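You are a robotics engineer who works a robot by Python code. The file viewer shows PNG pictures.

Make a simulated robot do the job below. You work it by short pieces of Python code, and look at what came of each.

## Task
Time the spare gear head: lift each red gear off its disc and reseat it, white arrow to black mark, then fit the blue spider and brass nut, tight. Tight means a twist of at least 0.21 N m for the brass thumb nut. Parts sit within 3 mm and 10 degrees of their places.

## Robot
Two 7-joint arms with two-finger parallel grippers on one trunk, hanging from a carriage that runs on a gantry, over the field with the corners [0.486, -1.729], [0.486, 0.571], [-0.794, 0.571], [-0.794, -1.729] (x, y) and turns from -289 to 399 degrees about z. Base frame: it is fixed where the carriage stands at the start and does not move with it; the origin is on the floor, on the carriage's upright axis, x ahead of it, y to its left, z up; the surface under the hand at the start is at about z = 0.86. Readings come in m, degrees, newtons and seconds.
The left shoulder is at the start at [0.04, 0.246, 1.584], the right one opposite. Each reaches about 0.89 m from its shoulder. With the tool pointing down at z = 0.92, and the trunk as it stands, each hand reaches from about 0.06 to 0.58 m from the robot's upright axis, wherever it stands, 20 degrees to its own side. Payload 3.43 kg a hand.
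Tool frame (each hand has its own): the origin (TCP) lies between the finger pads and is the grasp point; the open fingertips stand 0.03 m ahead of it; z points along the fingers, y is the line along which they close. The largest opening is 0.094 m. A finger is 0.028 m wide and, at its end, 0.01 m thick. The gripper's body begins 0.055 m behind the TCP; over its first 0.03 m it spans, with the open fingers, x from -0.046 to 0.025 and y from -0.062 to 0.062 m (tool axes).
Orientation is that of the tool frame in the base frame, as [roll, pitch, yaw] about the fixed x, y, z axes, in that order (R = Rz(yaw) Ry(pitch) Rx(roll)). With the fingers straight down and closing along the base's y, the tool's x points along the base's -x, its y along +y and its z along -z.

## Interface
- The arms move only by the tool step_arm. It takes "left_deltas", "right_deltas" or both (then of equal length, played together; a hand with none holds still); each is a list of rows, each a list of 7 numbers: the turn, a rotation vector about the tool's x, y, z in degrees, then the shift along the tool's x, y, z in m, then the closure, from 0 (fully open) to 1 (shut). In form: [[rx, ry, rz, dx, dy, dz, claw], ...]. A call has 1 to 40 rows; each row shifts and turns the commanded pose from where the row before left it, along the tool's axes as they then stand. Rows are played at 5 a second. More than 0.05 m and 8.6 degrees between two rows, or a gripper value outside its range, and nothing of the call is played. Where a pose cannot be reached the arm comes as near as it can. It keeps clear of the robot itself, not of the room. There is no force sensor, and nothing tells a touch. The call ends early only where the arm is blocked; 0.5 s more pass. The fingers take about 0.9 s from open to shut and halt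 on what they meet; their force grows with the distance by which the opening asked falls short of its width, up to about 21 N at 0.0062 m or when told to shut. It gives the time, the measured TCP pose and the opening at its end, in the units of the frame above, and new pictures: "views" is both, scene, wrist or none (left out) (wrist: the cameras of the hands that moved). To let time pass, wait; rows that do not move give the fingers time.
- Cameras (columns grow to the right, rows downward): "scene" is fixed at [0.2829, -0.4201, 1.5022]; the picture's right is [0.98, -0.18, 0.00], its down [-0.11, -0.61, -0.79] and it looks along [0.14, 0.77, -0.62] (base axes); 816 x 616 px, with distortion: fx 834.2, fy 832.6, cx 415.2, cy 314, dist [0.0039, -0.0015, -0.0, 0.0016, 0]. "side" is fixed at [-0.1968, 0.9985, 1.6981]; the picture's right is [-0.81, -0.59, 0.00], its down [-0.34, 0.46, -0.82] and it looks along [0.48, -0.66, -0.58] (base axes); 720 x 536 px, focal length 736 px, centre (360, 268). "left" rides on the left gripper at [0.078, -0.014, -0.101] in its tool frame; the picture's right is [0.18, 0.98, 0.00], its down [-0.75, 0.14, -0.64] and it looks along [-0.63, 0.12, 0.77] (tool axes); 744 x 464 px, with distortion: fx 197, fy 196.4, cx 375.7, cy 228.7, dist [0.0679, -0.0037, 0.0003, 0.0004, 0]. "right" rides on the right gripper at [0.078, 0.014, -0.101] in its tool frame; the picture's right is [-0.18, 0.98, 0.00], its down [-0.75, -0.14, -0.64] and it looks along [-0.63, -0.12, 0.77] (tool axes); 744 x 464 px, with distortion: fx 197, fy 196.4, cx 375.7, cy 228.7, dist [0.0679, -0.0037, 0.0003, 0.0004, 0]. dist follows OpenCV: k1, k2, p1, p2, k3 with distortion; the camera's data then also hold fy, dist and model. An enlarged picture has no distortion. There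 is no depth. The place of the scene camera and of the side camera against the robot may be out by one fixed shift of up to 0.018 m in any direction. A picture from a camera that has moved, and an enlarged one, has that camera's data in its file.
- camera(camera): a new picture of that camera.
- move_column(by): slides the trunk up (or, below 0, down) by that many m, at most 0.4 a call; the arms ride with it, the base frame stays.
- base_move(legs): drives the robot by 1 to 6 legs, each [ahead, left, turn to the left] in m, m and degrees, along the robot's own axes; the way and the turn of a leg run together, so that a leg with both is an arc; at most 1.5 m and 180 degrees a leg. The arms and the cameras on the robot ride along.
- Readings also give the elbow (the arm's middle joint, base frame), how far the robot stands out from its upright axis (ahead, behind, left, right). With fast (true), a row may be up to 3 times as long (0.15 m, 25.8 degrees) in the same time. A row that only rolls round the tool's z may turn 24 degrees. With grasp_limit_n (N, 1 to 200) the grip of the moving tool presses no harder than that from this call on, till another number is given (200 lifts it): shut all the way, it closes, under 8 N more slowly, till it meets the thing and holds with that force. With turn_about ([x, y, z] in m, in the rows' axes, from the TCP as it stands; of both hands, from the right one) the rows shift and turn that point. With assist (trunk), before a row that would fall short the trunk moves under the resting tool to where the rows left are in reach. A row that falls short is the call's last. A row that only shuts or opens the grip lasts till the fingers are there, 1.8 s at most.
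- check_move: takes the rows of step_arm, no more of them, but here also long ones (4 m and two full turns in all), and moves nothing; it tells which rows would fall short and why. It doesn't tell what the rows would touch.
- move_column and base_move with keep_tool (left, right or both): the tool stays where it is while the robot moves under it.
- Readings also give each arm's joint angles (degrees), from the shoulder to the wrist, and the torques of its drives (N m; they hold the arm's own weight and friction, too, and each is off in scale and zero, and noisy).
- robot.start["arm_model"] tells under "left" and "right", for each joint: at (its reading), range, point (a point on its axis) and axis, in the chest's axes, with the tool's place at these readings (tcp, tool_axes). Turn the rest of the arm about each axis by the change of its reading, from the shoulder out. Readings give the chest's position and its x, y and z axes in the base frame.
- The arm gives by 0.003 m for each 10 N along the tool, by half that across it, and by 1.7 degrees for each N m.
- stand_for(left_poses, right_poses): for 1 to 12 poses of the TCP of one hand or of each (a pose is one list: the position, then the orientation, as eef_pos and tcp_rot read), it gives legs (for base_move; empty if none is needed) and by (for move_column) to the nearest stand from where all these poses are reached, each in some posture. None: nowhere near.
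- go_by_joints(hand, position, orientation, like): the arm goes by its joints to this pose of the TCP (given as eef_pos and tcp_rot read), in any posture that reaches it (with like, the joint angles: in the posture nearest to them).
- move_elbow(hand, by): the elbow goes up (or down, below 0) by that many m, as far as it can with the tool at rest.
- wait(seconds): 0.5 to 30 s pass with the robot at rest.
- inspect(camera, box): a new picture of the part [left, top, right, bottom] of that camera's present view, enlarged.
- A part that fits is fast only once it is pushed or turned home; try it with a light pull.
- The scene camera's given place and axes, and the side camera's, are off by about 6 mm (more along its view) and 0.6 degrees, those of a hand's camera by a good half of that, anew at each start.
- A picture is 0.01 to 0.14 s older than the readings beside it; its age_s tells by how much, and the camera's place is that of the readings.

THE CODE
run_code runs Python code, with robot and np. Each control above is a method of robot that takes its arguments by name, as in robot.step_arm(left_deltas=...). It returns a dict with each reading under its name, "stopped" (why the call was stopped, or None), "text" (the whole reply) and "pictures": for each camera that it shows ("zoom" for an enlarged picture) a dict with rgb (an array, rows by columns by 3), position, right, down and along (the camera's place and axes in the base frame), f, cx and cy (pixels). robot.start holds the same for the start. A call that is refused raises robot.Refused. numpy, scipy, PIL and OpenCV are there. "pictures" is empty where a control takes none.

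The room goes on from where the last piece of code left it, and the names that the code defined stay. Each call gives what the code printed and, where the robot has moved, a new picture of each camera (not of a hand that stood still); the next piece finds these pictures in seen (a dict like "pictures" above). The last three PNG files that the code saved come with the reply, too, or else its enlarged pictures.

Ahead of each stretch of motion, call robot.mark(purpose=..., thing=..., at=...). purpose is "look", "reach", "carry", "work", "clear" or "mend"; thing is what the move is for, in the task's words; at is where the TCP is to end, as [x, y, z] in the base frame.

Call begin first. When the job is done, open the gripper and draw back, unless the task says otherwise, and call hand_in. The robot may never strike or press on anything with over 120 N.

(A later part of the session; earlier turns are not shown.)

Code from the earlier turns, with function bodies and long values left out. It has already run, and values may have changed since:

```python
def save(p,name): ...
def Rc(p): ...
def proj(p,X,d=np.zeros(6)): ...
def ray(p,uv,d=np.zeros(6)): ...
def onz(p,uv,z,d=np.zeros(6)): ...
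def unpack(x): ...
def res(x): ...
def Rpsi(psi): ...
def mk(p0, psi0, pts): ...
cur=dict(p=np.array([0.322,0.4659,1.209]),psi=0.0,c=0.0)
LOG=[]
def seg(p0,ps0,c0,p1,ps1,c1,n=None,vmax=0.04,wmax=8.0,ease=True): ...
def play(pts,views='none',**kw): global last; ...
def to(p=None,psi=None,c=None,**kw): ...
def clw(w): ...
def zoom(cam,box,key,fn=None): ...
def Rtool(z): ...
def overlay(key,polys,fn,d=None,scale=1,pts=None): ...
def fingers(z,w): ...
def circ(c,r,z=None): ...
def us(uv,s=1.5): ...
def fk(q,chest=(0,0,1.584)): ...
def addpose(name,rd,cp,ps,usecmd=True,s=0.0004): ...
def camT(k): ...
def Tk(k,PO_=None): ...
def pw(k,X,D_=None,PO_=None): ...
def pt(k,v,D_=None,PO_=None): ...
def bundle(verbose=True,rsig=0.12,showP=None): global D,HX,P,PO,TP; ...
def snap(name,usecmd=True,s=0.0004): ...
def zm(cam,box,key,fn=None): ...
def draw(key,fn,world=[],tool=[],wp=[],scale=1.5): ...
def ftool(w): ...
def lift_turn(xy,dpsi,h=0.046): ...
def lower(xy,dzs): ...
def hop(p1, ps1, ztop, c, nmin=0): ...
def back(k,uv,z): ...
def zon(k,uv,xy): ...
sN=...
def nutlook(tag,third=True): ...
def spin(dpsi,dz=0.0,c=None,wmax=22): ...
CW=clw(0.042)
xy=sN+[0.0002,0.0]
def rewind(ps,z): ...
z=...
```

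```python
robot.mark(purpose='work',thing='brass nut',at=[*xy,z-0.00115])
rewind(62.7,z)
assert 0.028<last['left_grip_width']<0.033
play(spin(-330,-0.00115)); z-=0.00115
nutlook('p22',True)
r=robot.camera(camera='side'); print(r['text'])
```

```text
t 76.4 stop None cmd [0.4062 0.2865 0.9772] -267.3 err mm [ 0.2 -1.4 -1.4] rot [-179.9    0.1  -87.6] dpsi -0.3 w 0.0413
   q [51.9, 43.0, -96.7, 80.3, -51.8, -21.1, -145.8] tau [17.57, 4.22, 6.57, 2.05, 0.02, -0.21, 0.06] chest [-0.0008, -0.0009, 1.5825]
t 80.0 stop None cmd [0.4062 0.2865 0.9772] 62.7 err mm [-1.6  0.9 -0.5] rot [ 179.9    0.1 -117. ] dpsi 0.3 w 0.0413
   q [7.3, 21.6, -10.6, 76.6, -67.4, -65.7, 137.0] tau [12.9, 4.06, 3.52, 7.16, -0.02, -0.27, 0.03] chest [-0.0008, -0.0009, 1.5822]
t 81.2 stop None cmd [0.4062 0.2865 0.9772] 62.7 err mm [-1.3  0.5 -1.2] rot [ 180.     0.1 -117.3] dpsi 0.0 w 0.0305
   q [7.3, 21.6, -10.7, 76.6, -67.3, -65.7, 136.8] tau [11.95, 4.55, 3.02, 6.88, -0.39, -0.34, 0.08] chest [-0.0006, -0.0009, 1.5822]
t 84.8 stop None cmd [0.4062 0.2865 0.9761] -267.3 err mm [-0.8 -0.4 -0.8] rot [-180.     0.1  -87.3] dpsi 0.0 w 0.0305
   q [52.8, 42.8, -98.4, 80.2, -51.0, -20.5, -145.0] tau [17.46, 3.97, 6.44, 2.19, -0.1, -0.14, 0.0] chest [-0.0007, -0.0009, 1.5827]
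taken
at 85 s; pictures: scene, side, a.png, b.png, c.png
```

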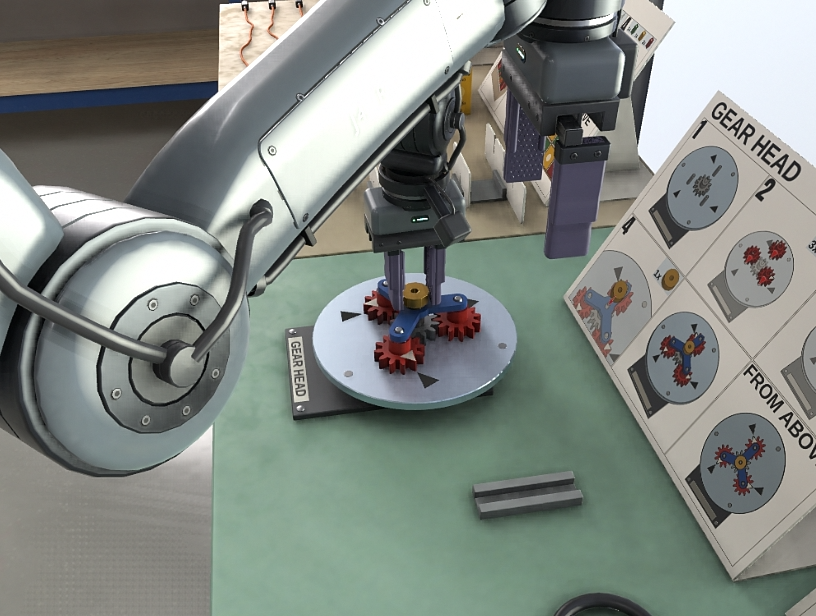

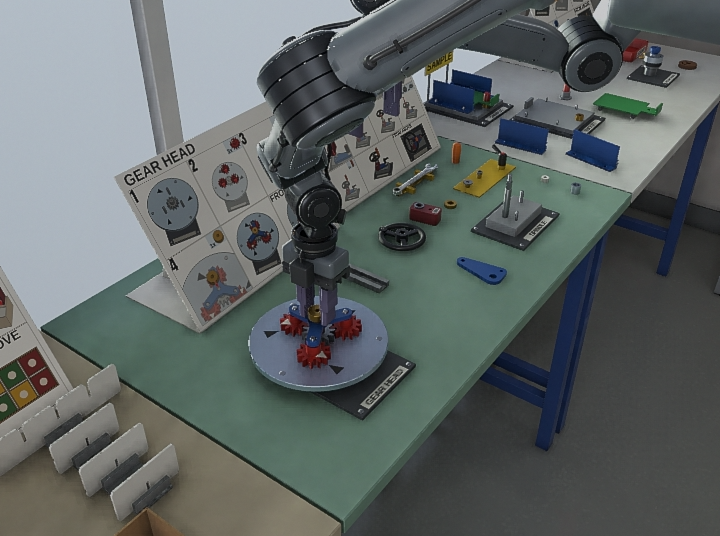

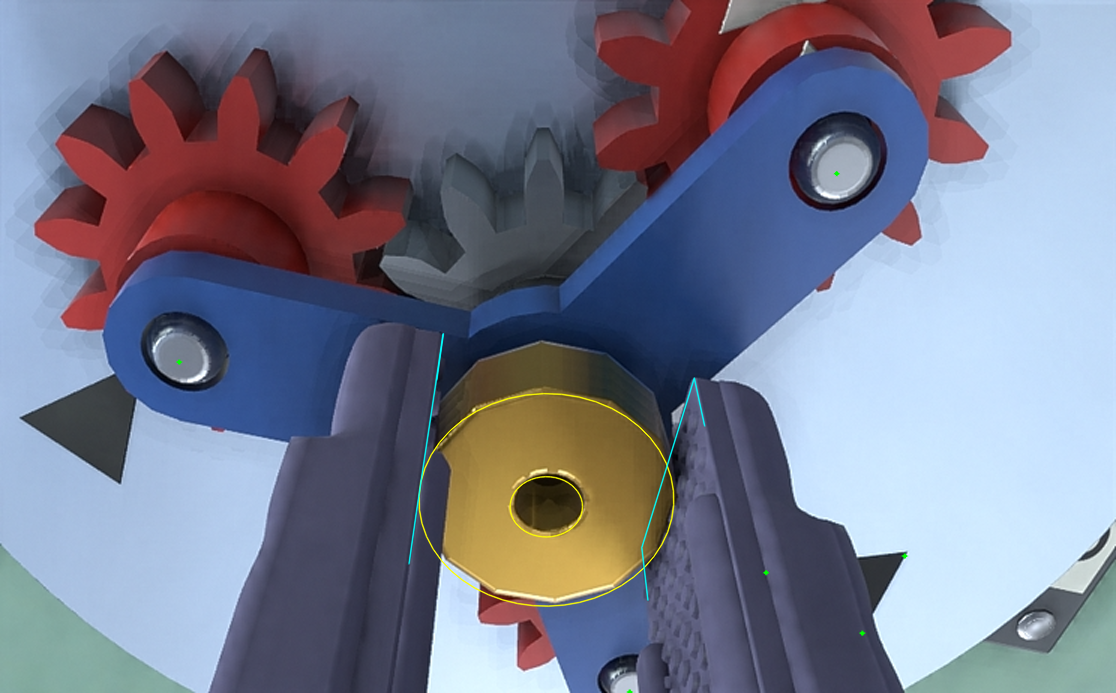

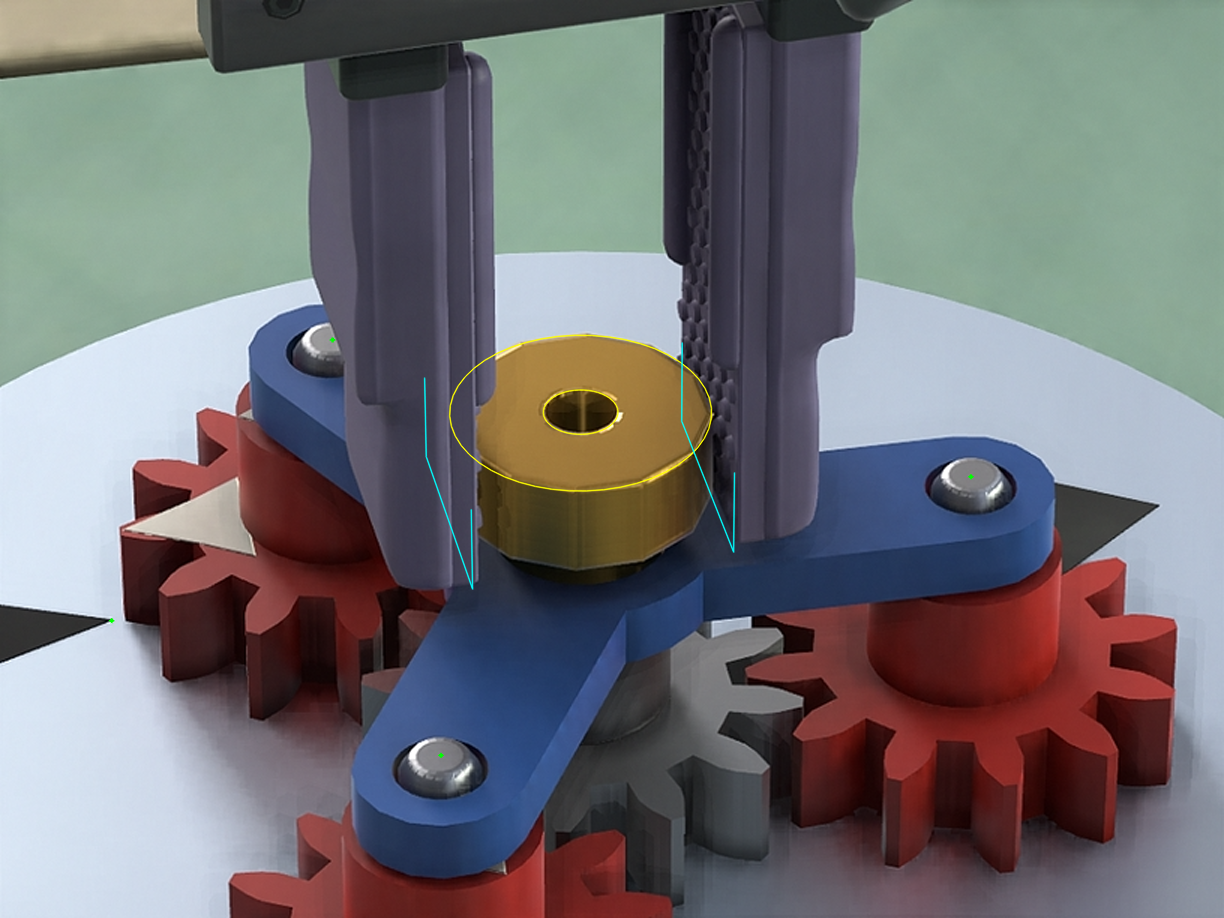

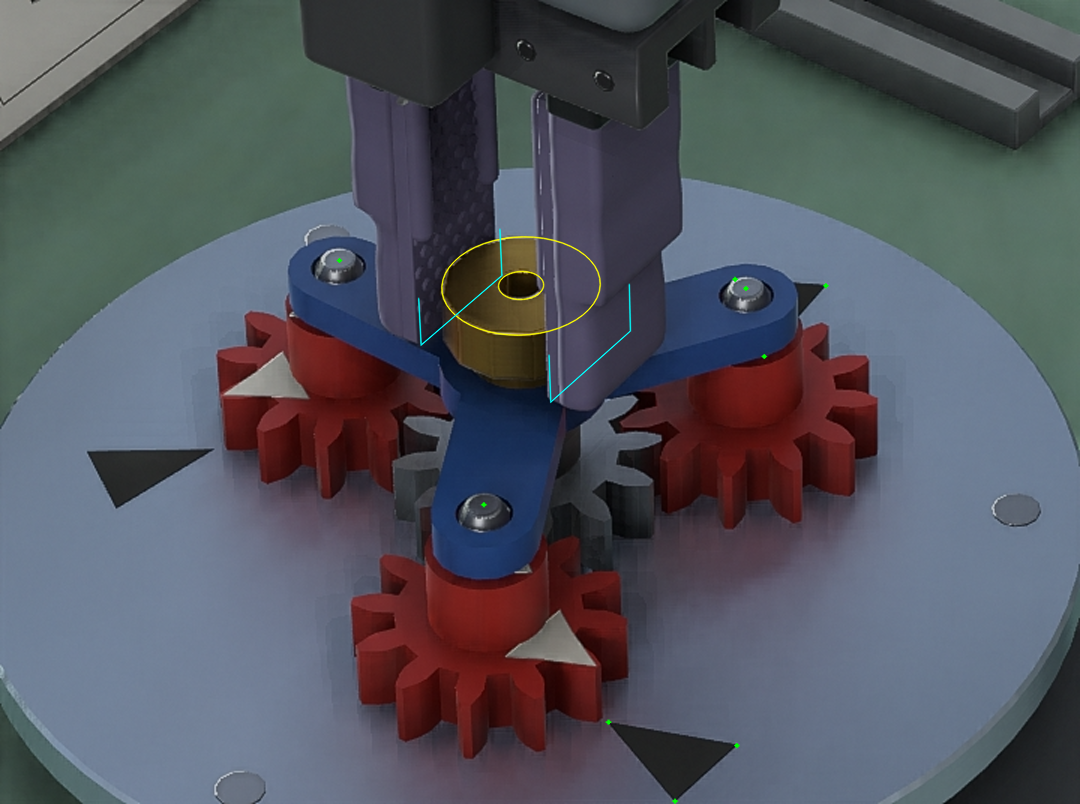

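```python
print('free j7',np.mean([l[1]['left_joint torques'][6] for l in LOG[:28]]),np.std([l[1]['left_joint torques'][6] for l in LOG[:28]]))
robot.mark(purpose='work',thing='brass nut',at=[*xy,z-0.0006])
rewind(62.7,z)
assert 0.028<last['left_grip_width']<0.033
def tq(): return last['left_joint torques'][6]
play(spin(-66,-0.00023))
while cur['psi']>-250 and tq()>-0.09 and last['left_grip_width']<0.0309:
    play([(cur['p']+[0,0,-0.00007],cur['psi']-20,1.0)])
nutlook('p23',False)
```

```text
free j7 0.024285714285714292 0.03267027607436934
t 85.5 stop None cmd [0.4062 0.2865 0.9761] -267.3 err mm [-0.9 -0.3 -0.8] rot [-180.     0.1  -87.3] dpsi 0.0 w 0.0413
   q [52.7, 42.8, -98.3, 80.2, -51.0, -20.5, -145.1] tau [17.74, 3.8, 6.7, 1.46, -0.18, -0.19, 0.09] chest [-0.0008, -0.0009, 1.5828]
t 89.2 stop None cmd [0.4062 0.2865 0.9761] 62.7 err mm [ 0.3  0.3 -1.6] rot [ 179.9    0.1 -116.9] dpsi 0.4 w 0.0413
   q [7.5, 21.7, -11.0, 76.0, -66.9, -65.3, 136.7] tau [13.8, 4.87, 3.28, 7.08, -0.04, -0.09, 0.0] chest [-0.0008, -0.0008, 1.583]
t 90.3 stop None cmd [0.4062 0.2865 0.9761] 62.7 err mm [ 0.5 -0.2 -1.7] rot [ 179.8    0.1 -117.2] dpsi 0.1 w 0.0306
   q [7.6, 21.7, -11.2, 76.0, -66.8, -65.2, 136.4] tau [13.39, 4.26, 3.44, 6.33, -0.26, -0.34, 0.03] chest [-0.0007, -0.0009, 1.583]
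t 91.5 stop None cmd [0.4062 0.2865 0.9758] -3.3 err mm [-0.1 -0.6 -1.4] rot [179.9   0.1 176.4] dpsi -0.3 w 0.0306
   q [15.4, 32.1, -31.5, 75.9, -67.4, -51.5, 86.4] tau [12.98, 5.87, 3.82, 5.5, -0.6, -0.09, 0.01] chest [-0.0005, -0.0009, 1.5829]
t 92.1 stop None cmd [0.4062 0.2865 0.9758] -23.3 err mm [-0.1 -0.6 -1.4] rot [179.8   0.  156.8] dpsi 0.1 w 0.0306
   q [18.0, 34.4, -37.2, 76.1, -66.6, -48.2, 70.1] tau [14.25, 6.12, 4.91, 5.11, -0.35, -0.37, 0.0] chest [-0.0006, -0.001, 1.583]
t 92.6 stop None cmd [0.4062 0.2865 0.9757] -43.3 err mm [-0.1 -0.7 -1.4] rot [-180.     0.   137.2] dpsi 0.5 w 0.0309
   q [20.6, 36.3, -42.5, 76.4, -65.7, -45.0, 53.6] tau [15.18, 5.88, 5.57, 5.22, -0.33, -0.25, -0.33] chest [-0.0008, -0.001, 1.5829]
at 93 s; pictures: scene, left, side, a.png, b.png
```

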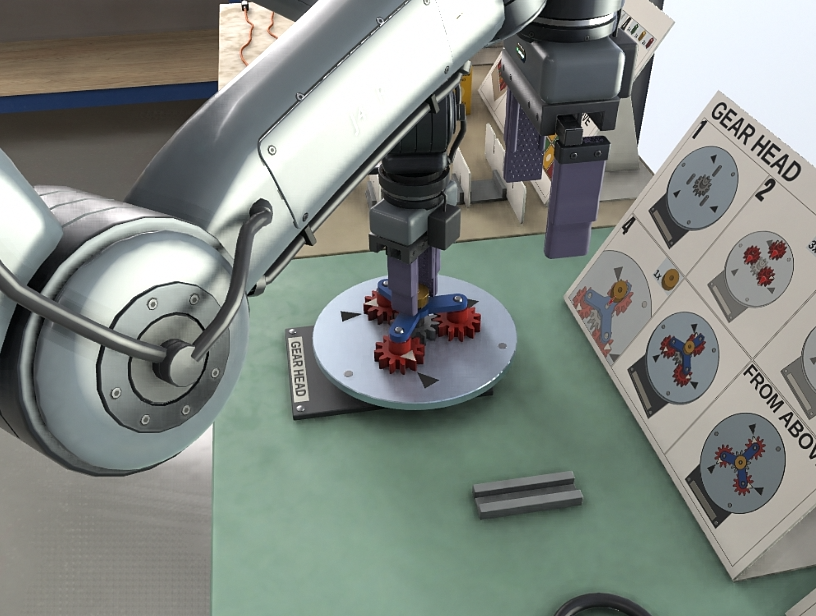

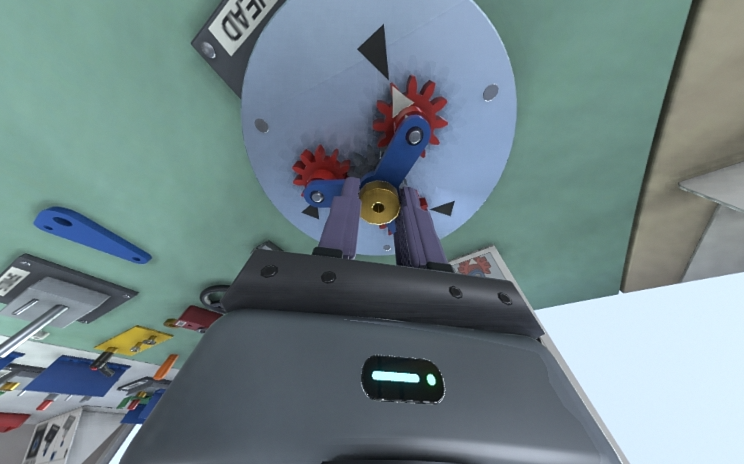

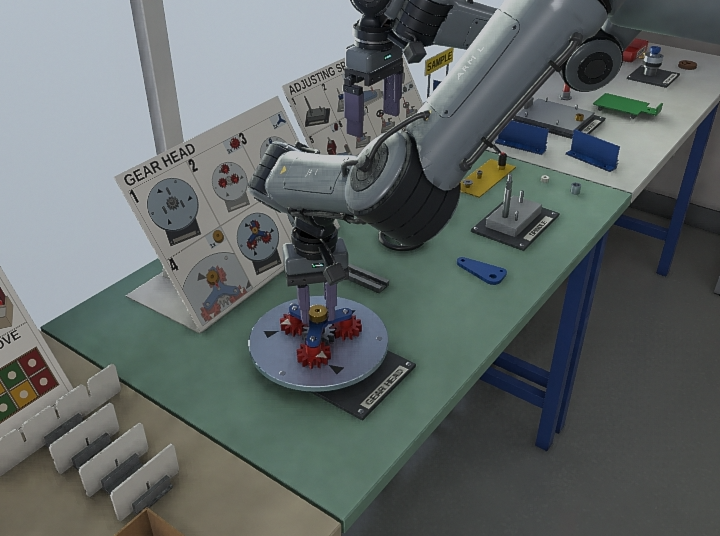

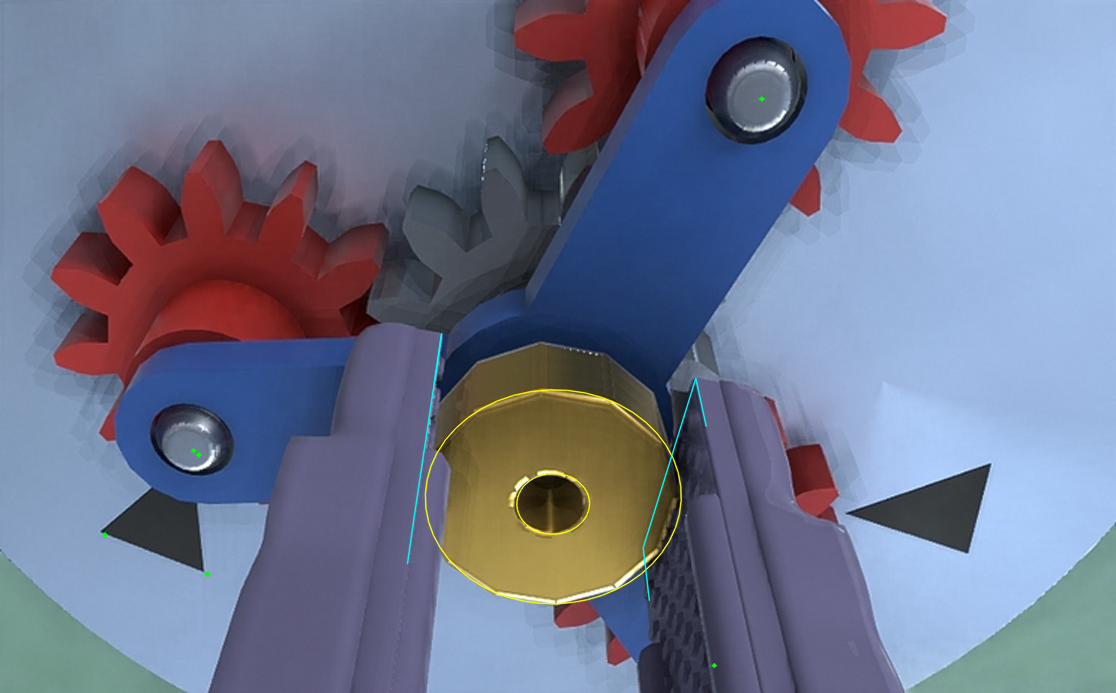

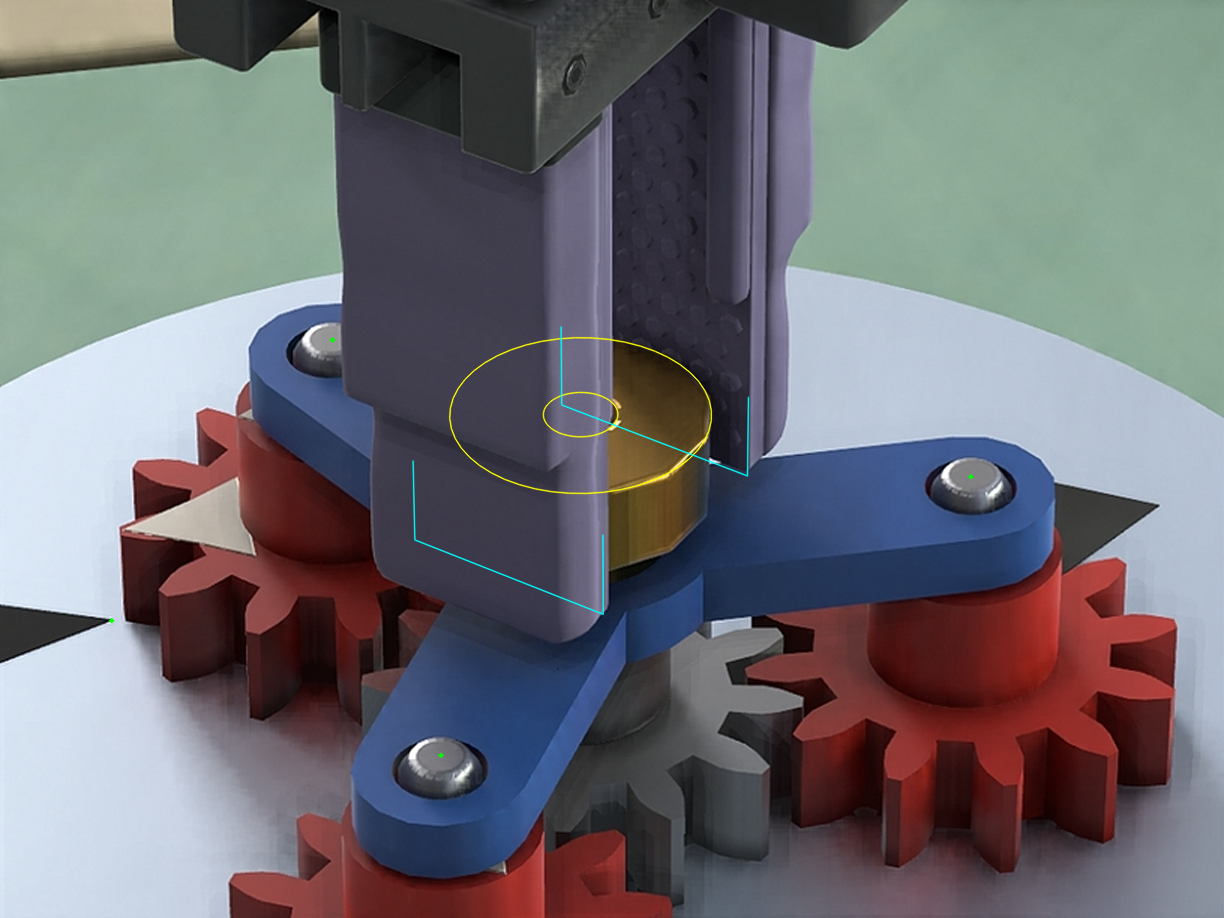

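```python
ts=[]
for i in range(3):
    r=robot.wait(seconds=0.5); ts.append(r['left_joint torques'][6]); print(r['left_joint torques'],r['left_tcp_rot'],r['left_grip_width'])
print(np.mean(ts))
```

```text
[15.48, 5.49, 5.8, 4.46, -0.51, -0.03, -0.16] [179.8, 0.0, 137.0] 0.0304
[14.91, 6.05, 5.44, 5.32, 0.02, -0.39, -0.06] [-180.0, 0.0, 137.1] 0.0304
[15.23, 5.24, 5.57, 5.03, -0.25, -0.38, -0.03] [-180.0, 0.0, 137.1] 0.0304
-0.08333333333333333
at 94 s; pictures: scene, side
```

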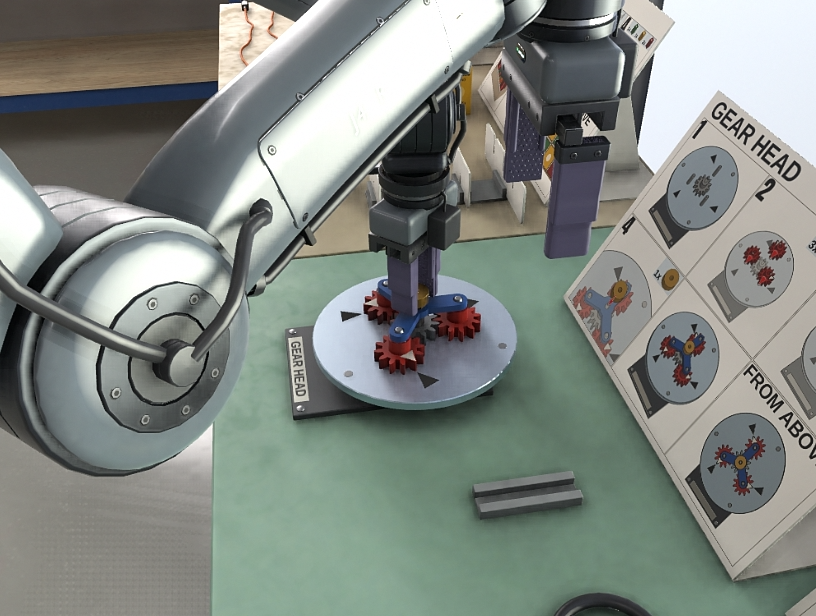

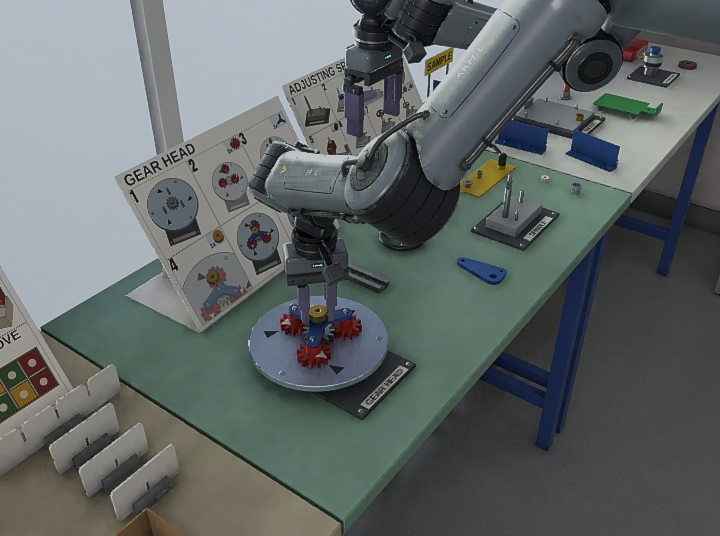

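```python
zm('left',[345,170,415,235],'n0','a.png')
robot.mark(purpose='work',thing='brass nut',at=list(cur['p']))
play([(cur['p'],cur['psi']-4,1.0),(cur['p'],cur['psi']-8,1.0)])
zm('left',[345,170,415,235],'n1','b.png')
for i in range(2):
    r=robot.wait(seconds=0.5); print(r['left_joint torques'],r['left_tcp_rot'],r['left_grip_width'])
zm('left',[345,170,415,235],'n2','c.png');
```

```text
t 94.7 stop None cmd [0.4062 0.2865 0.9757] -51.3 err mm [-0.1 -0.7 -1.4] rot [-180.     0.2  129.6] dpsi 0.9 w 0.0306
   q [21.5, 37.0, -44.5, 76.5, -65.2, -43.6, 46.8] tau [14.46, 6.63, 5.07, 5.01, -0.53, -0.44, -0.25] chest [-0.0008, -0.0011, 1.583]
[14.91, 6.84, 5.6, 4.17, -0.72, -0.41, -0.23] [-180.0, 0.4, 129.3] 0.0306
[14.47, 6.84, 5.25, 4.28, -0.5, -0.72, -0.22] [-179.9, 0.3, 129.1] 0.0306
at 96 s; pictures: scene, left, side, a.png, b.png, c.png
```

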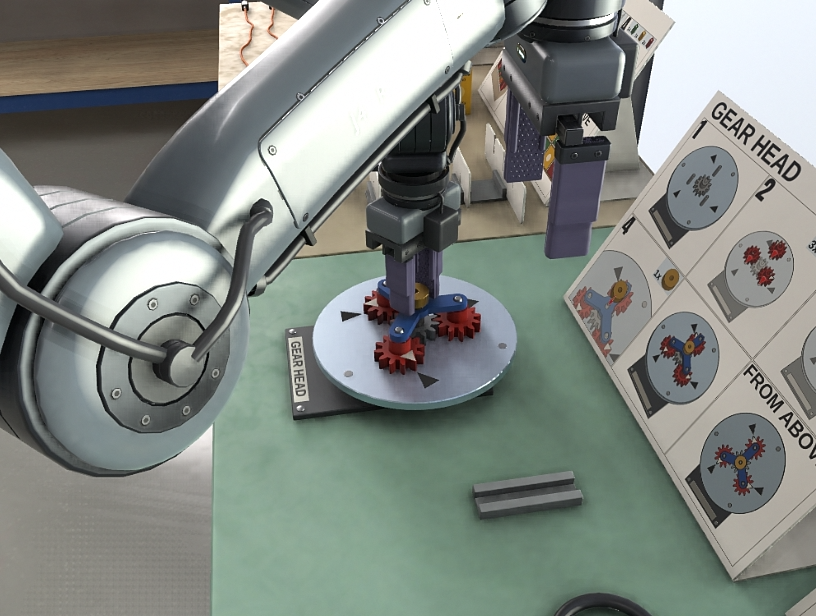

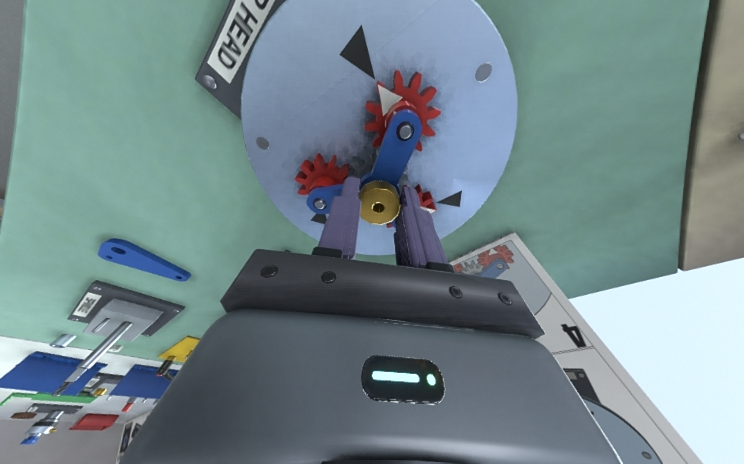

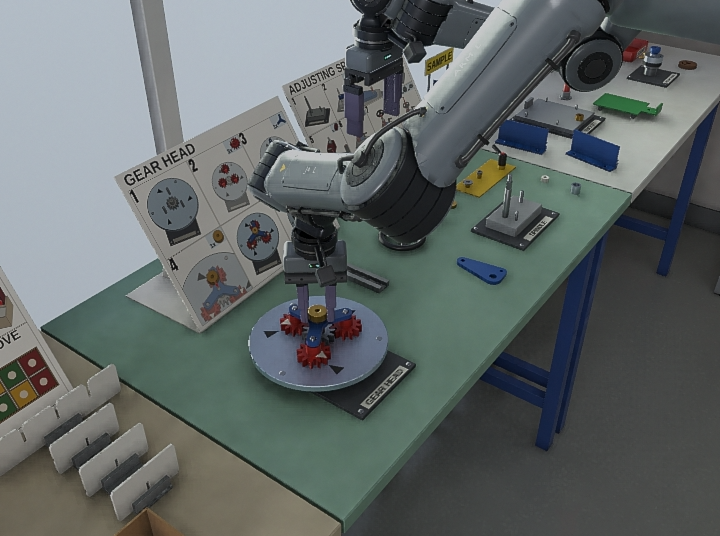

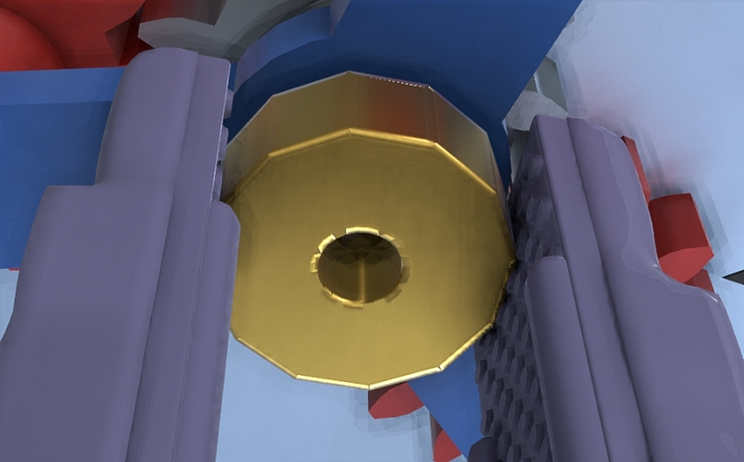

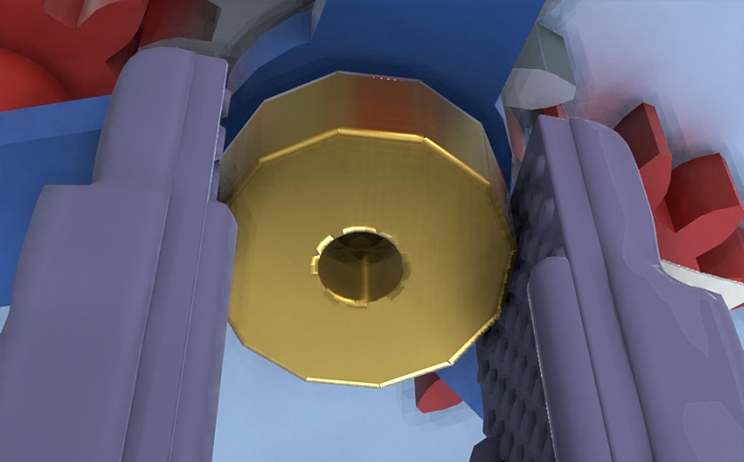

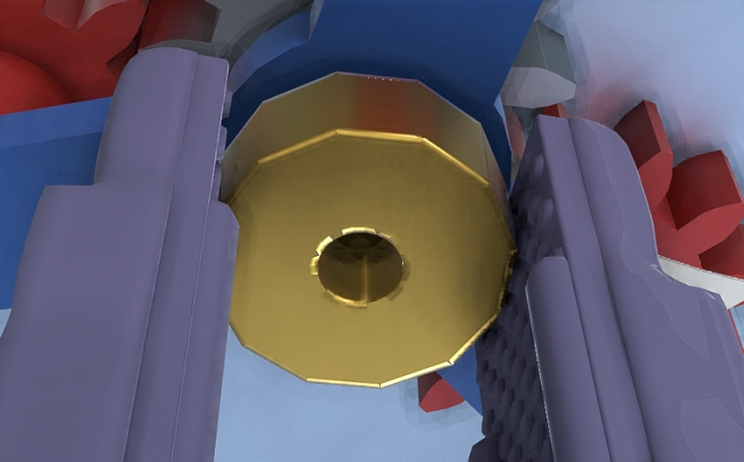

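```python
play([(cur['p'],cur['psi']-7,1.0)])
zm('left',[345,170,415,235],'n3','a.png')
for i in range(2):
    r=robot.wait(seconds=0.5); print(r['left_joint torques'],r['left_tcp_rot'],r['left_grip_width'])
zm('left',[345,170,415,235],'n4','b.png');
```

```text
t 96.3 stop None cmd [0.4062 0.2865 0.9757] -58.3 err mm [-1.6  0.1 -0.3] rot [179.8   0.  122.2] dpsi 0.5 w 0.0313
   q [22.5, 37.6, -46.6, 76.6, -64.9, -42.9, 40.7] tau [15.71, 6.09, 5.52, 5.33, -0.53, -0.28, -0.22] chest [-0.0008, -0.0009, 1.583]
[15.19, 5.47, 5.5, 5.43, 0.01, -0.22, -0.15] [179.8, 0.0, 121.9] 0.0315
[16.02, 4.74, 5.77, 4.9, -0.55, 0.04, -0.12] [179.8, 0.0, 121.9] 0.0315
at 97 s; pictures: scene, left, side, a.png, b.png
```

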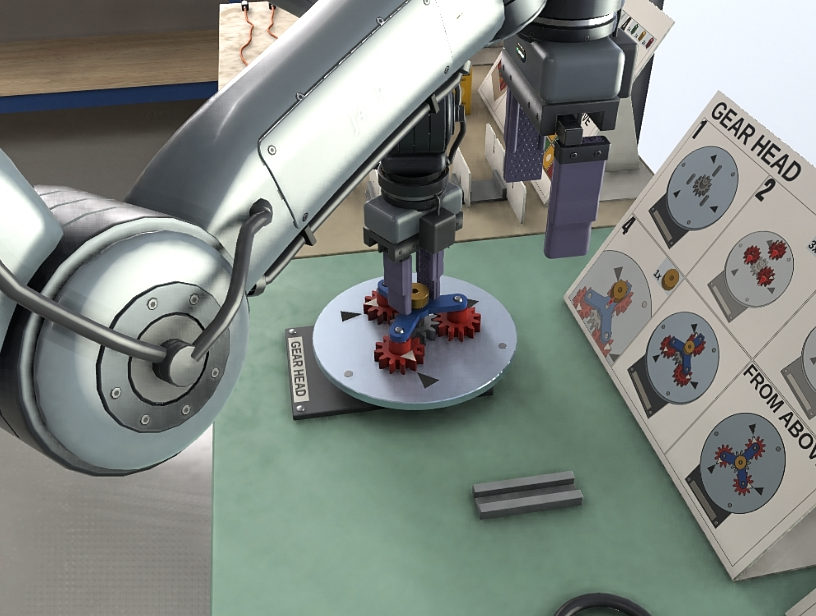

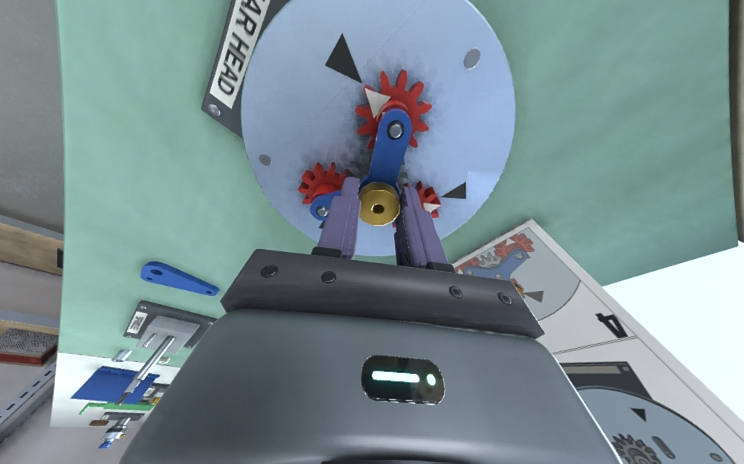

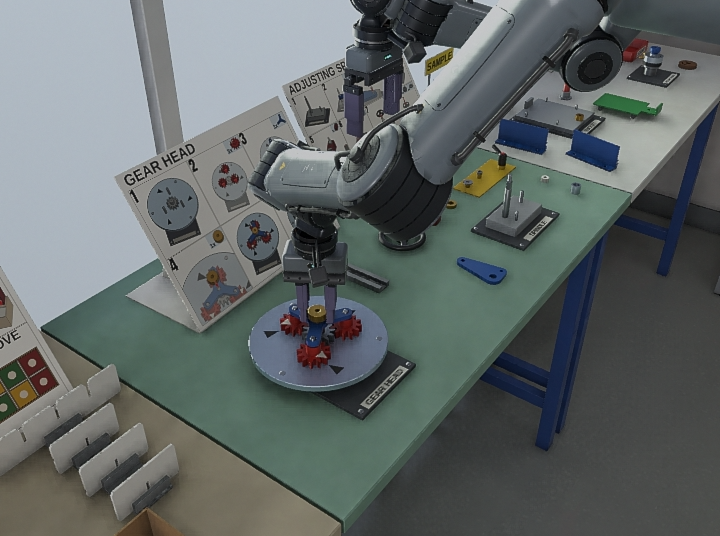

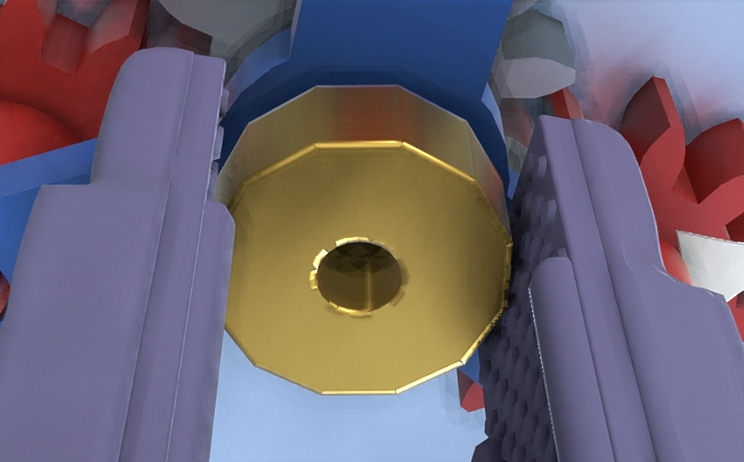

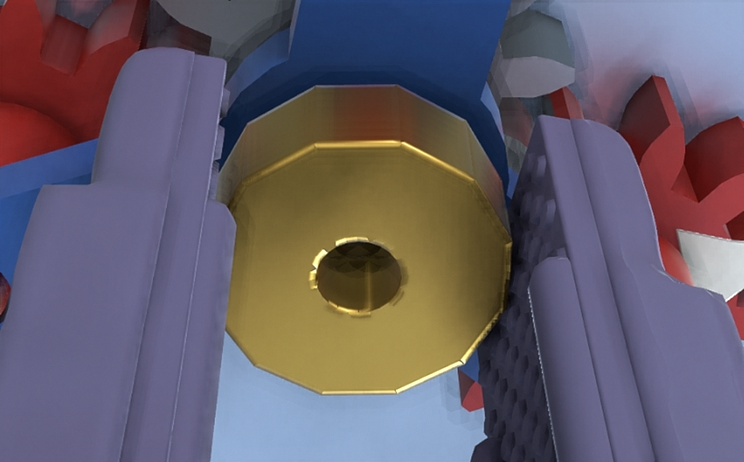

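```python
robot.mark(purpose='work',thing='brass nut',at=list(cur['p']))
play([(cur['p'],cur['psi'],CW)])
play([(cur['p'],-46.2,CW)])
play([(cur['p'],cur['psi'],1.0)])
zm('left',[345,170,415,235],'n5','a.png')
play([(cur['p'],cur['psi']-2.5,1.0)])
zm('left',[345,170,415,235],'n6','b.png')
if tq()>-0.30:
    play([(cur['p'],cur['psi']-2.0,1.0)])
    zm('left',[345,170,415,235],'n7','c.png');
```

```text
t 98.1 stop None cmd [0.4062 0.2865 0.9757] -58.3 err mm [-1.5 -0.1 -0.3] rot [179.9  -0.1 121.9] dpsi 0.2 w 0.0425
   q [22.6, 37.5, -46.7, 76.6, -64.8, -42.9, 40.5] tau [15.17, 5.82, 5.83, 4.76, -0.08, -0.15, -0.04] chest [-0.0008, -0.0009, 1.583]
t 98.8 stop None cmd [0.4062 0.2865 0.9757] -46.2 err mm [-1.1 -0.3  0. ] rot [-179.9    0.2  134.1] dpsi 0.3 w 0.0425
   q [20.9, 36.6, -43.2, 76.3, -65.5, -44.2, 50.6] tau [15.67, 5.08, 5.35, 5.1, -0.17, -0.17, -0.02] chest [-0.0007, -0.0008, 1.583]
t 99.7 stop None cmd [0.4062 0.2865 0.9757] -46.2 err mm [-1.3 -0.4 -0.2] rot [179.9   0.1 134. ] dpsi 0.2 w 0.0306
   q [20.9, 36.6, -43.3, 76.4, -65.4, -44.5, 50.7] tau [15.55, 5.4, 5.86, 5.08, -0.19, -0.07, 0.05] chest [-0.0008, -0.0009, 1.583]
t 100.2 stop None cmd [0.4062 0.2865 0.9757] -48.7 err mm [-1.1  0.1  0. ] rot [180.    0.3 132.3] dpsi 1.0 w 0.0308
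   q [21.1, 36.7, -43.7, 76.4, -65.3, -44.1, 49.2] tau [15.41, 6.05, 5.08, 5.54, -0.41, -0.24, -0.26] chest [-0.0007, -0.0009, 1.583]
t 100.6 stop None cmd [0.4062 0.2865 0.9757] -50.7 err mm [-1.2  0.1  0. ] rot [-180.     0.2  130.1] dpsi 0.8 w 0.0308
   q [21.4, 36.9, -44.3, 76.4, -65.2, -43.8, 47.3] tau [15.54, 5.9, 5.29, 5.01, -0.36, -0.12, -0.34] chest [-0.0008, -0.0009, 1.583]
at 101 s; pictures: scene, left, side, a.png, b.png, c.png
```

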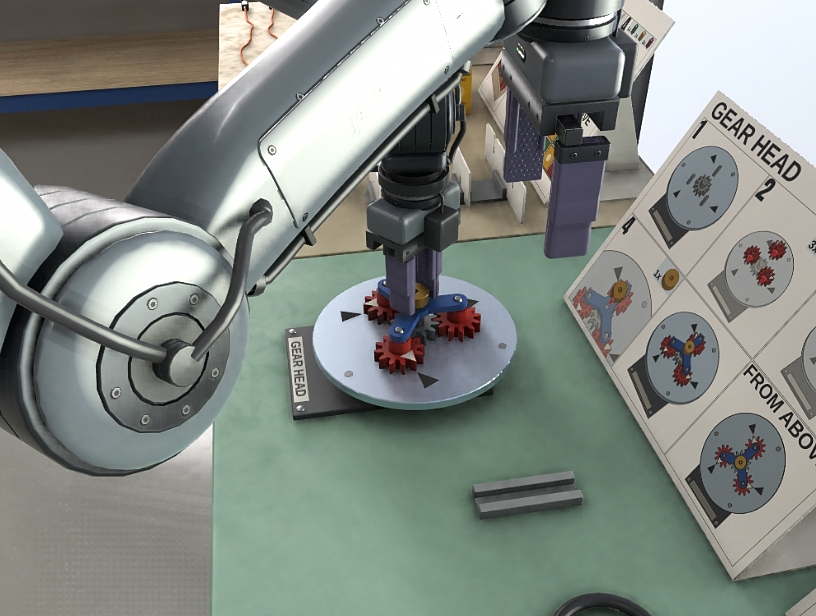

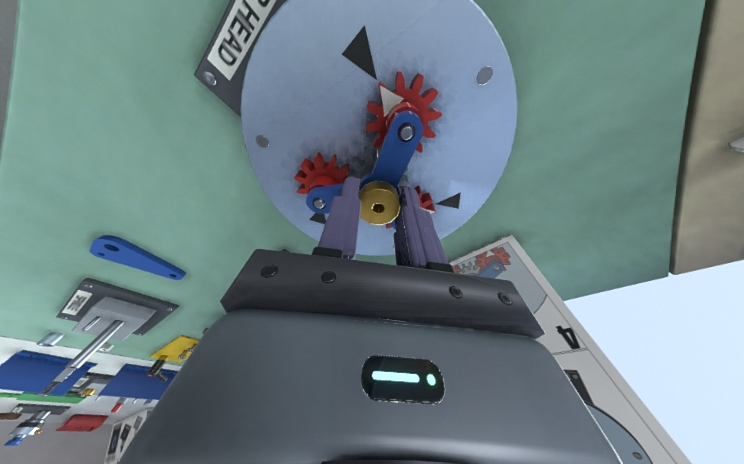

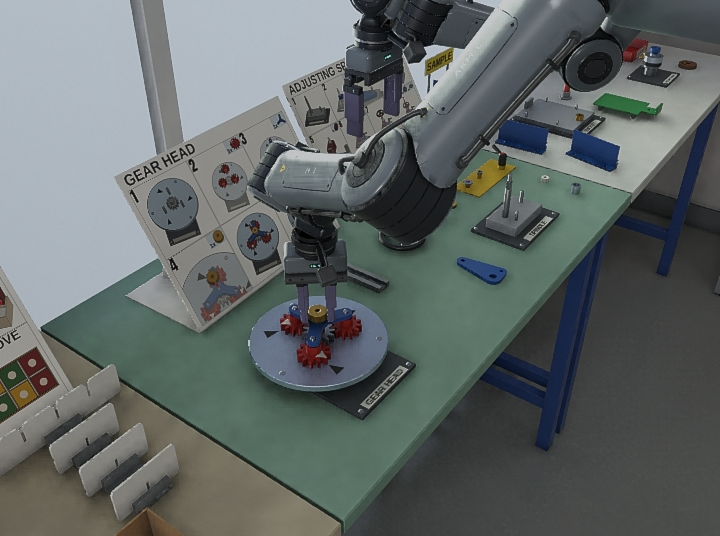

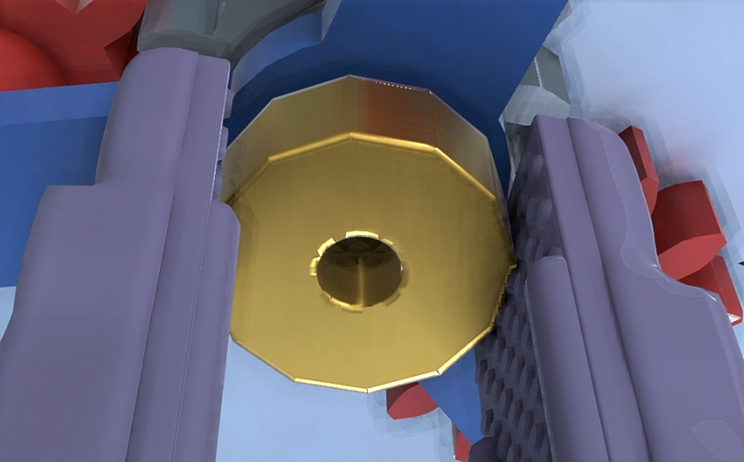

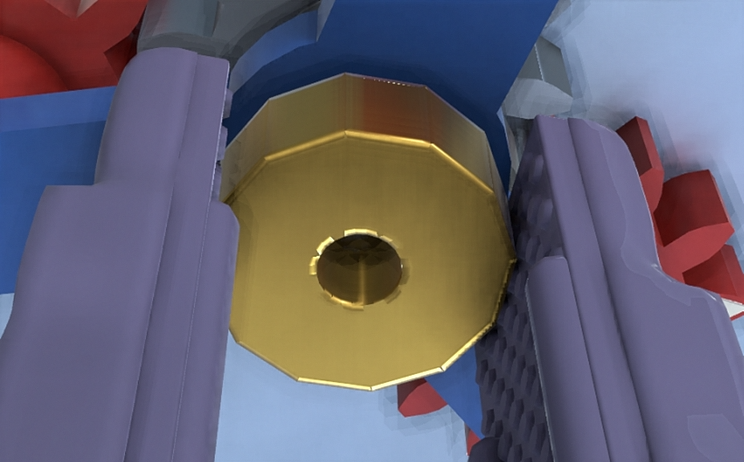

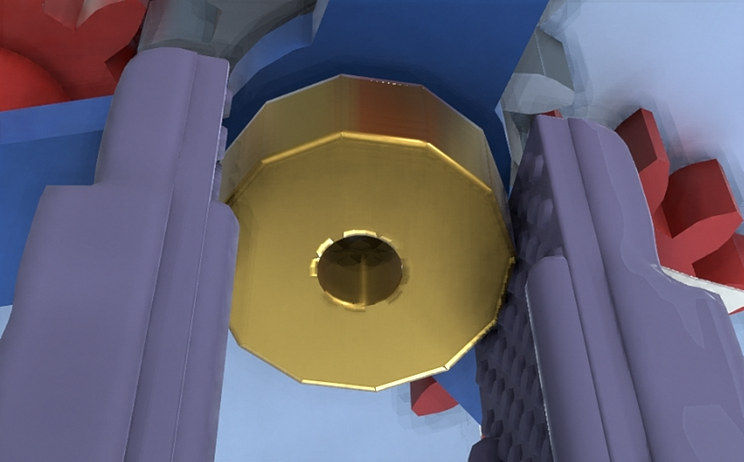

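```python
end=[0.385,0.345,1.10]
robot.mark(purpose='clear',thing='brass nut',at=end)
play([(cur['p'],cur['psi'],clw(0.046))])
p0=cur['p'].copy();ps=cur['psi']
pts=[(p0+[0,0,0.006],ps,clw(0.046)),(p0+[0,0,0.024],ps,clw(0.046))]
p1=p0+[0,0,0.024]
for fxy,fz in((0.1,0.3),(0.4,0.62),(0.8,0.88),(1,1)):
    d=np.array(end)-p1; pts.append((p1+d*[fxy,fxy,fz],ps,0.0))
play(pts)
snap('pe')
zm('scene',[335,260,500,395],'se','a.png');zm('side',[255,285,385,390],'de','b.png');zm('left',[270,70,440,220],'he','c.png');
```

```text
t 101.4 stop None cmd [0.4062 0.2865 0.9757] -50.7 err mm [-1.2  0.  -0.1] rot [180.    0.1 129.5] dpsi 0.2 w 0.046
   q [21.5, 36.9, -44.4, 76.4, -65.2, -43.7, 46.8] tau [16.05, 6.09, 5.65, 4.81, -0.15, -0.13, 0.0] chest [-0.0008, -0.0009, 1.583]
t 103.2 stop None cmd [0.385 0.345 1.1  ] -50.7 err mm [-0.7  1.  -1.9] rot [-179.9   -0.2  129.5] dpsi 0.2 w 0.0939
   q [33.4, 57.8, -55.5, 100.2, -77.8, -29.1, 69.8] tau [14.9, 7.34, 7.87, 2.91, -0.21, -0.19, 0.02] chest [0.0001, 0.0004, 1.585]
at 103 s; pictures: scene, left, side, a.png, b.png, c.png
```

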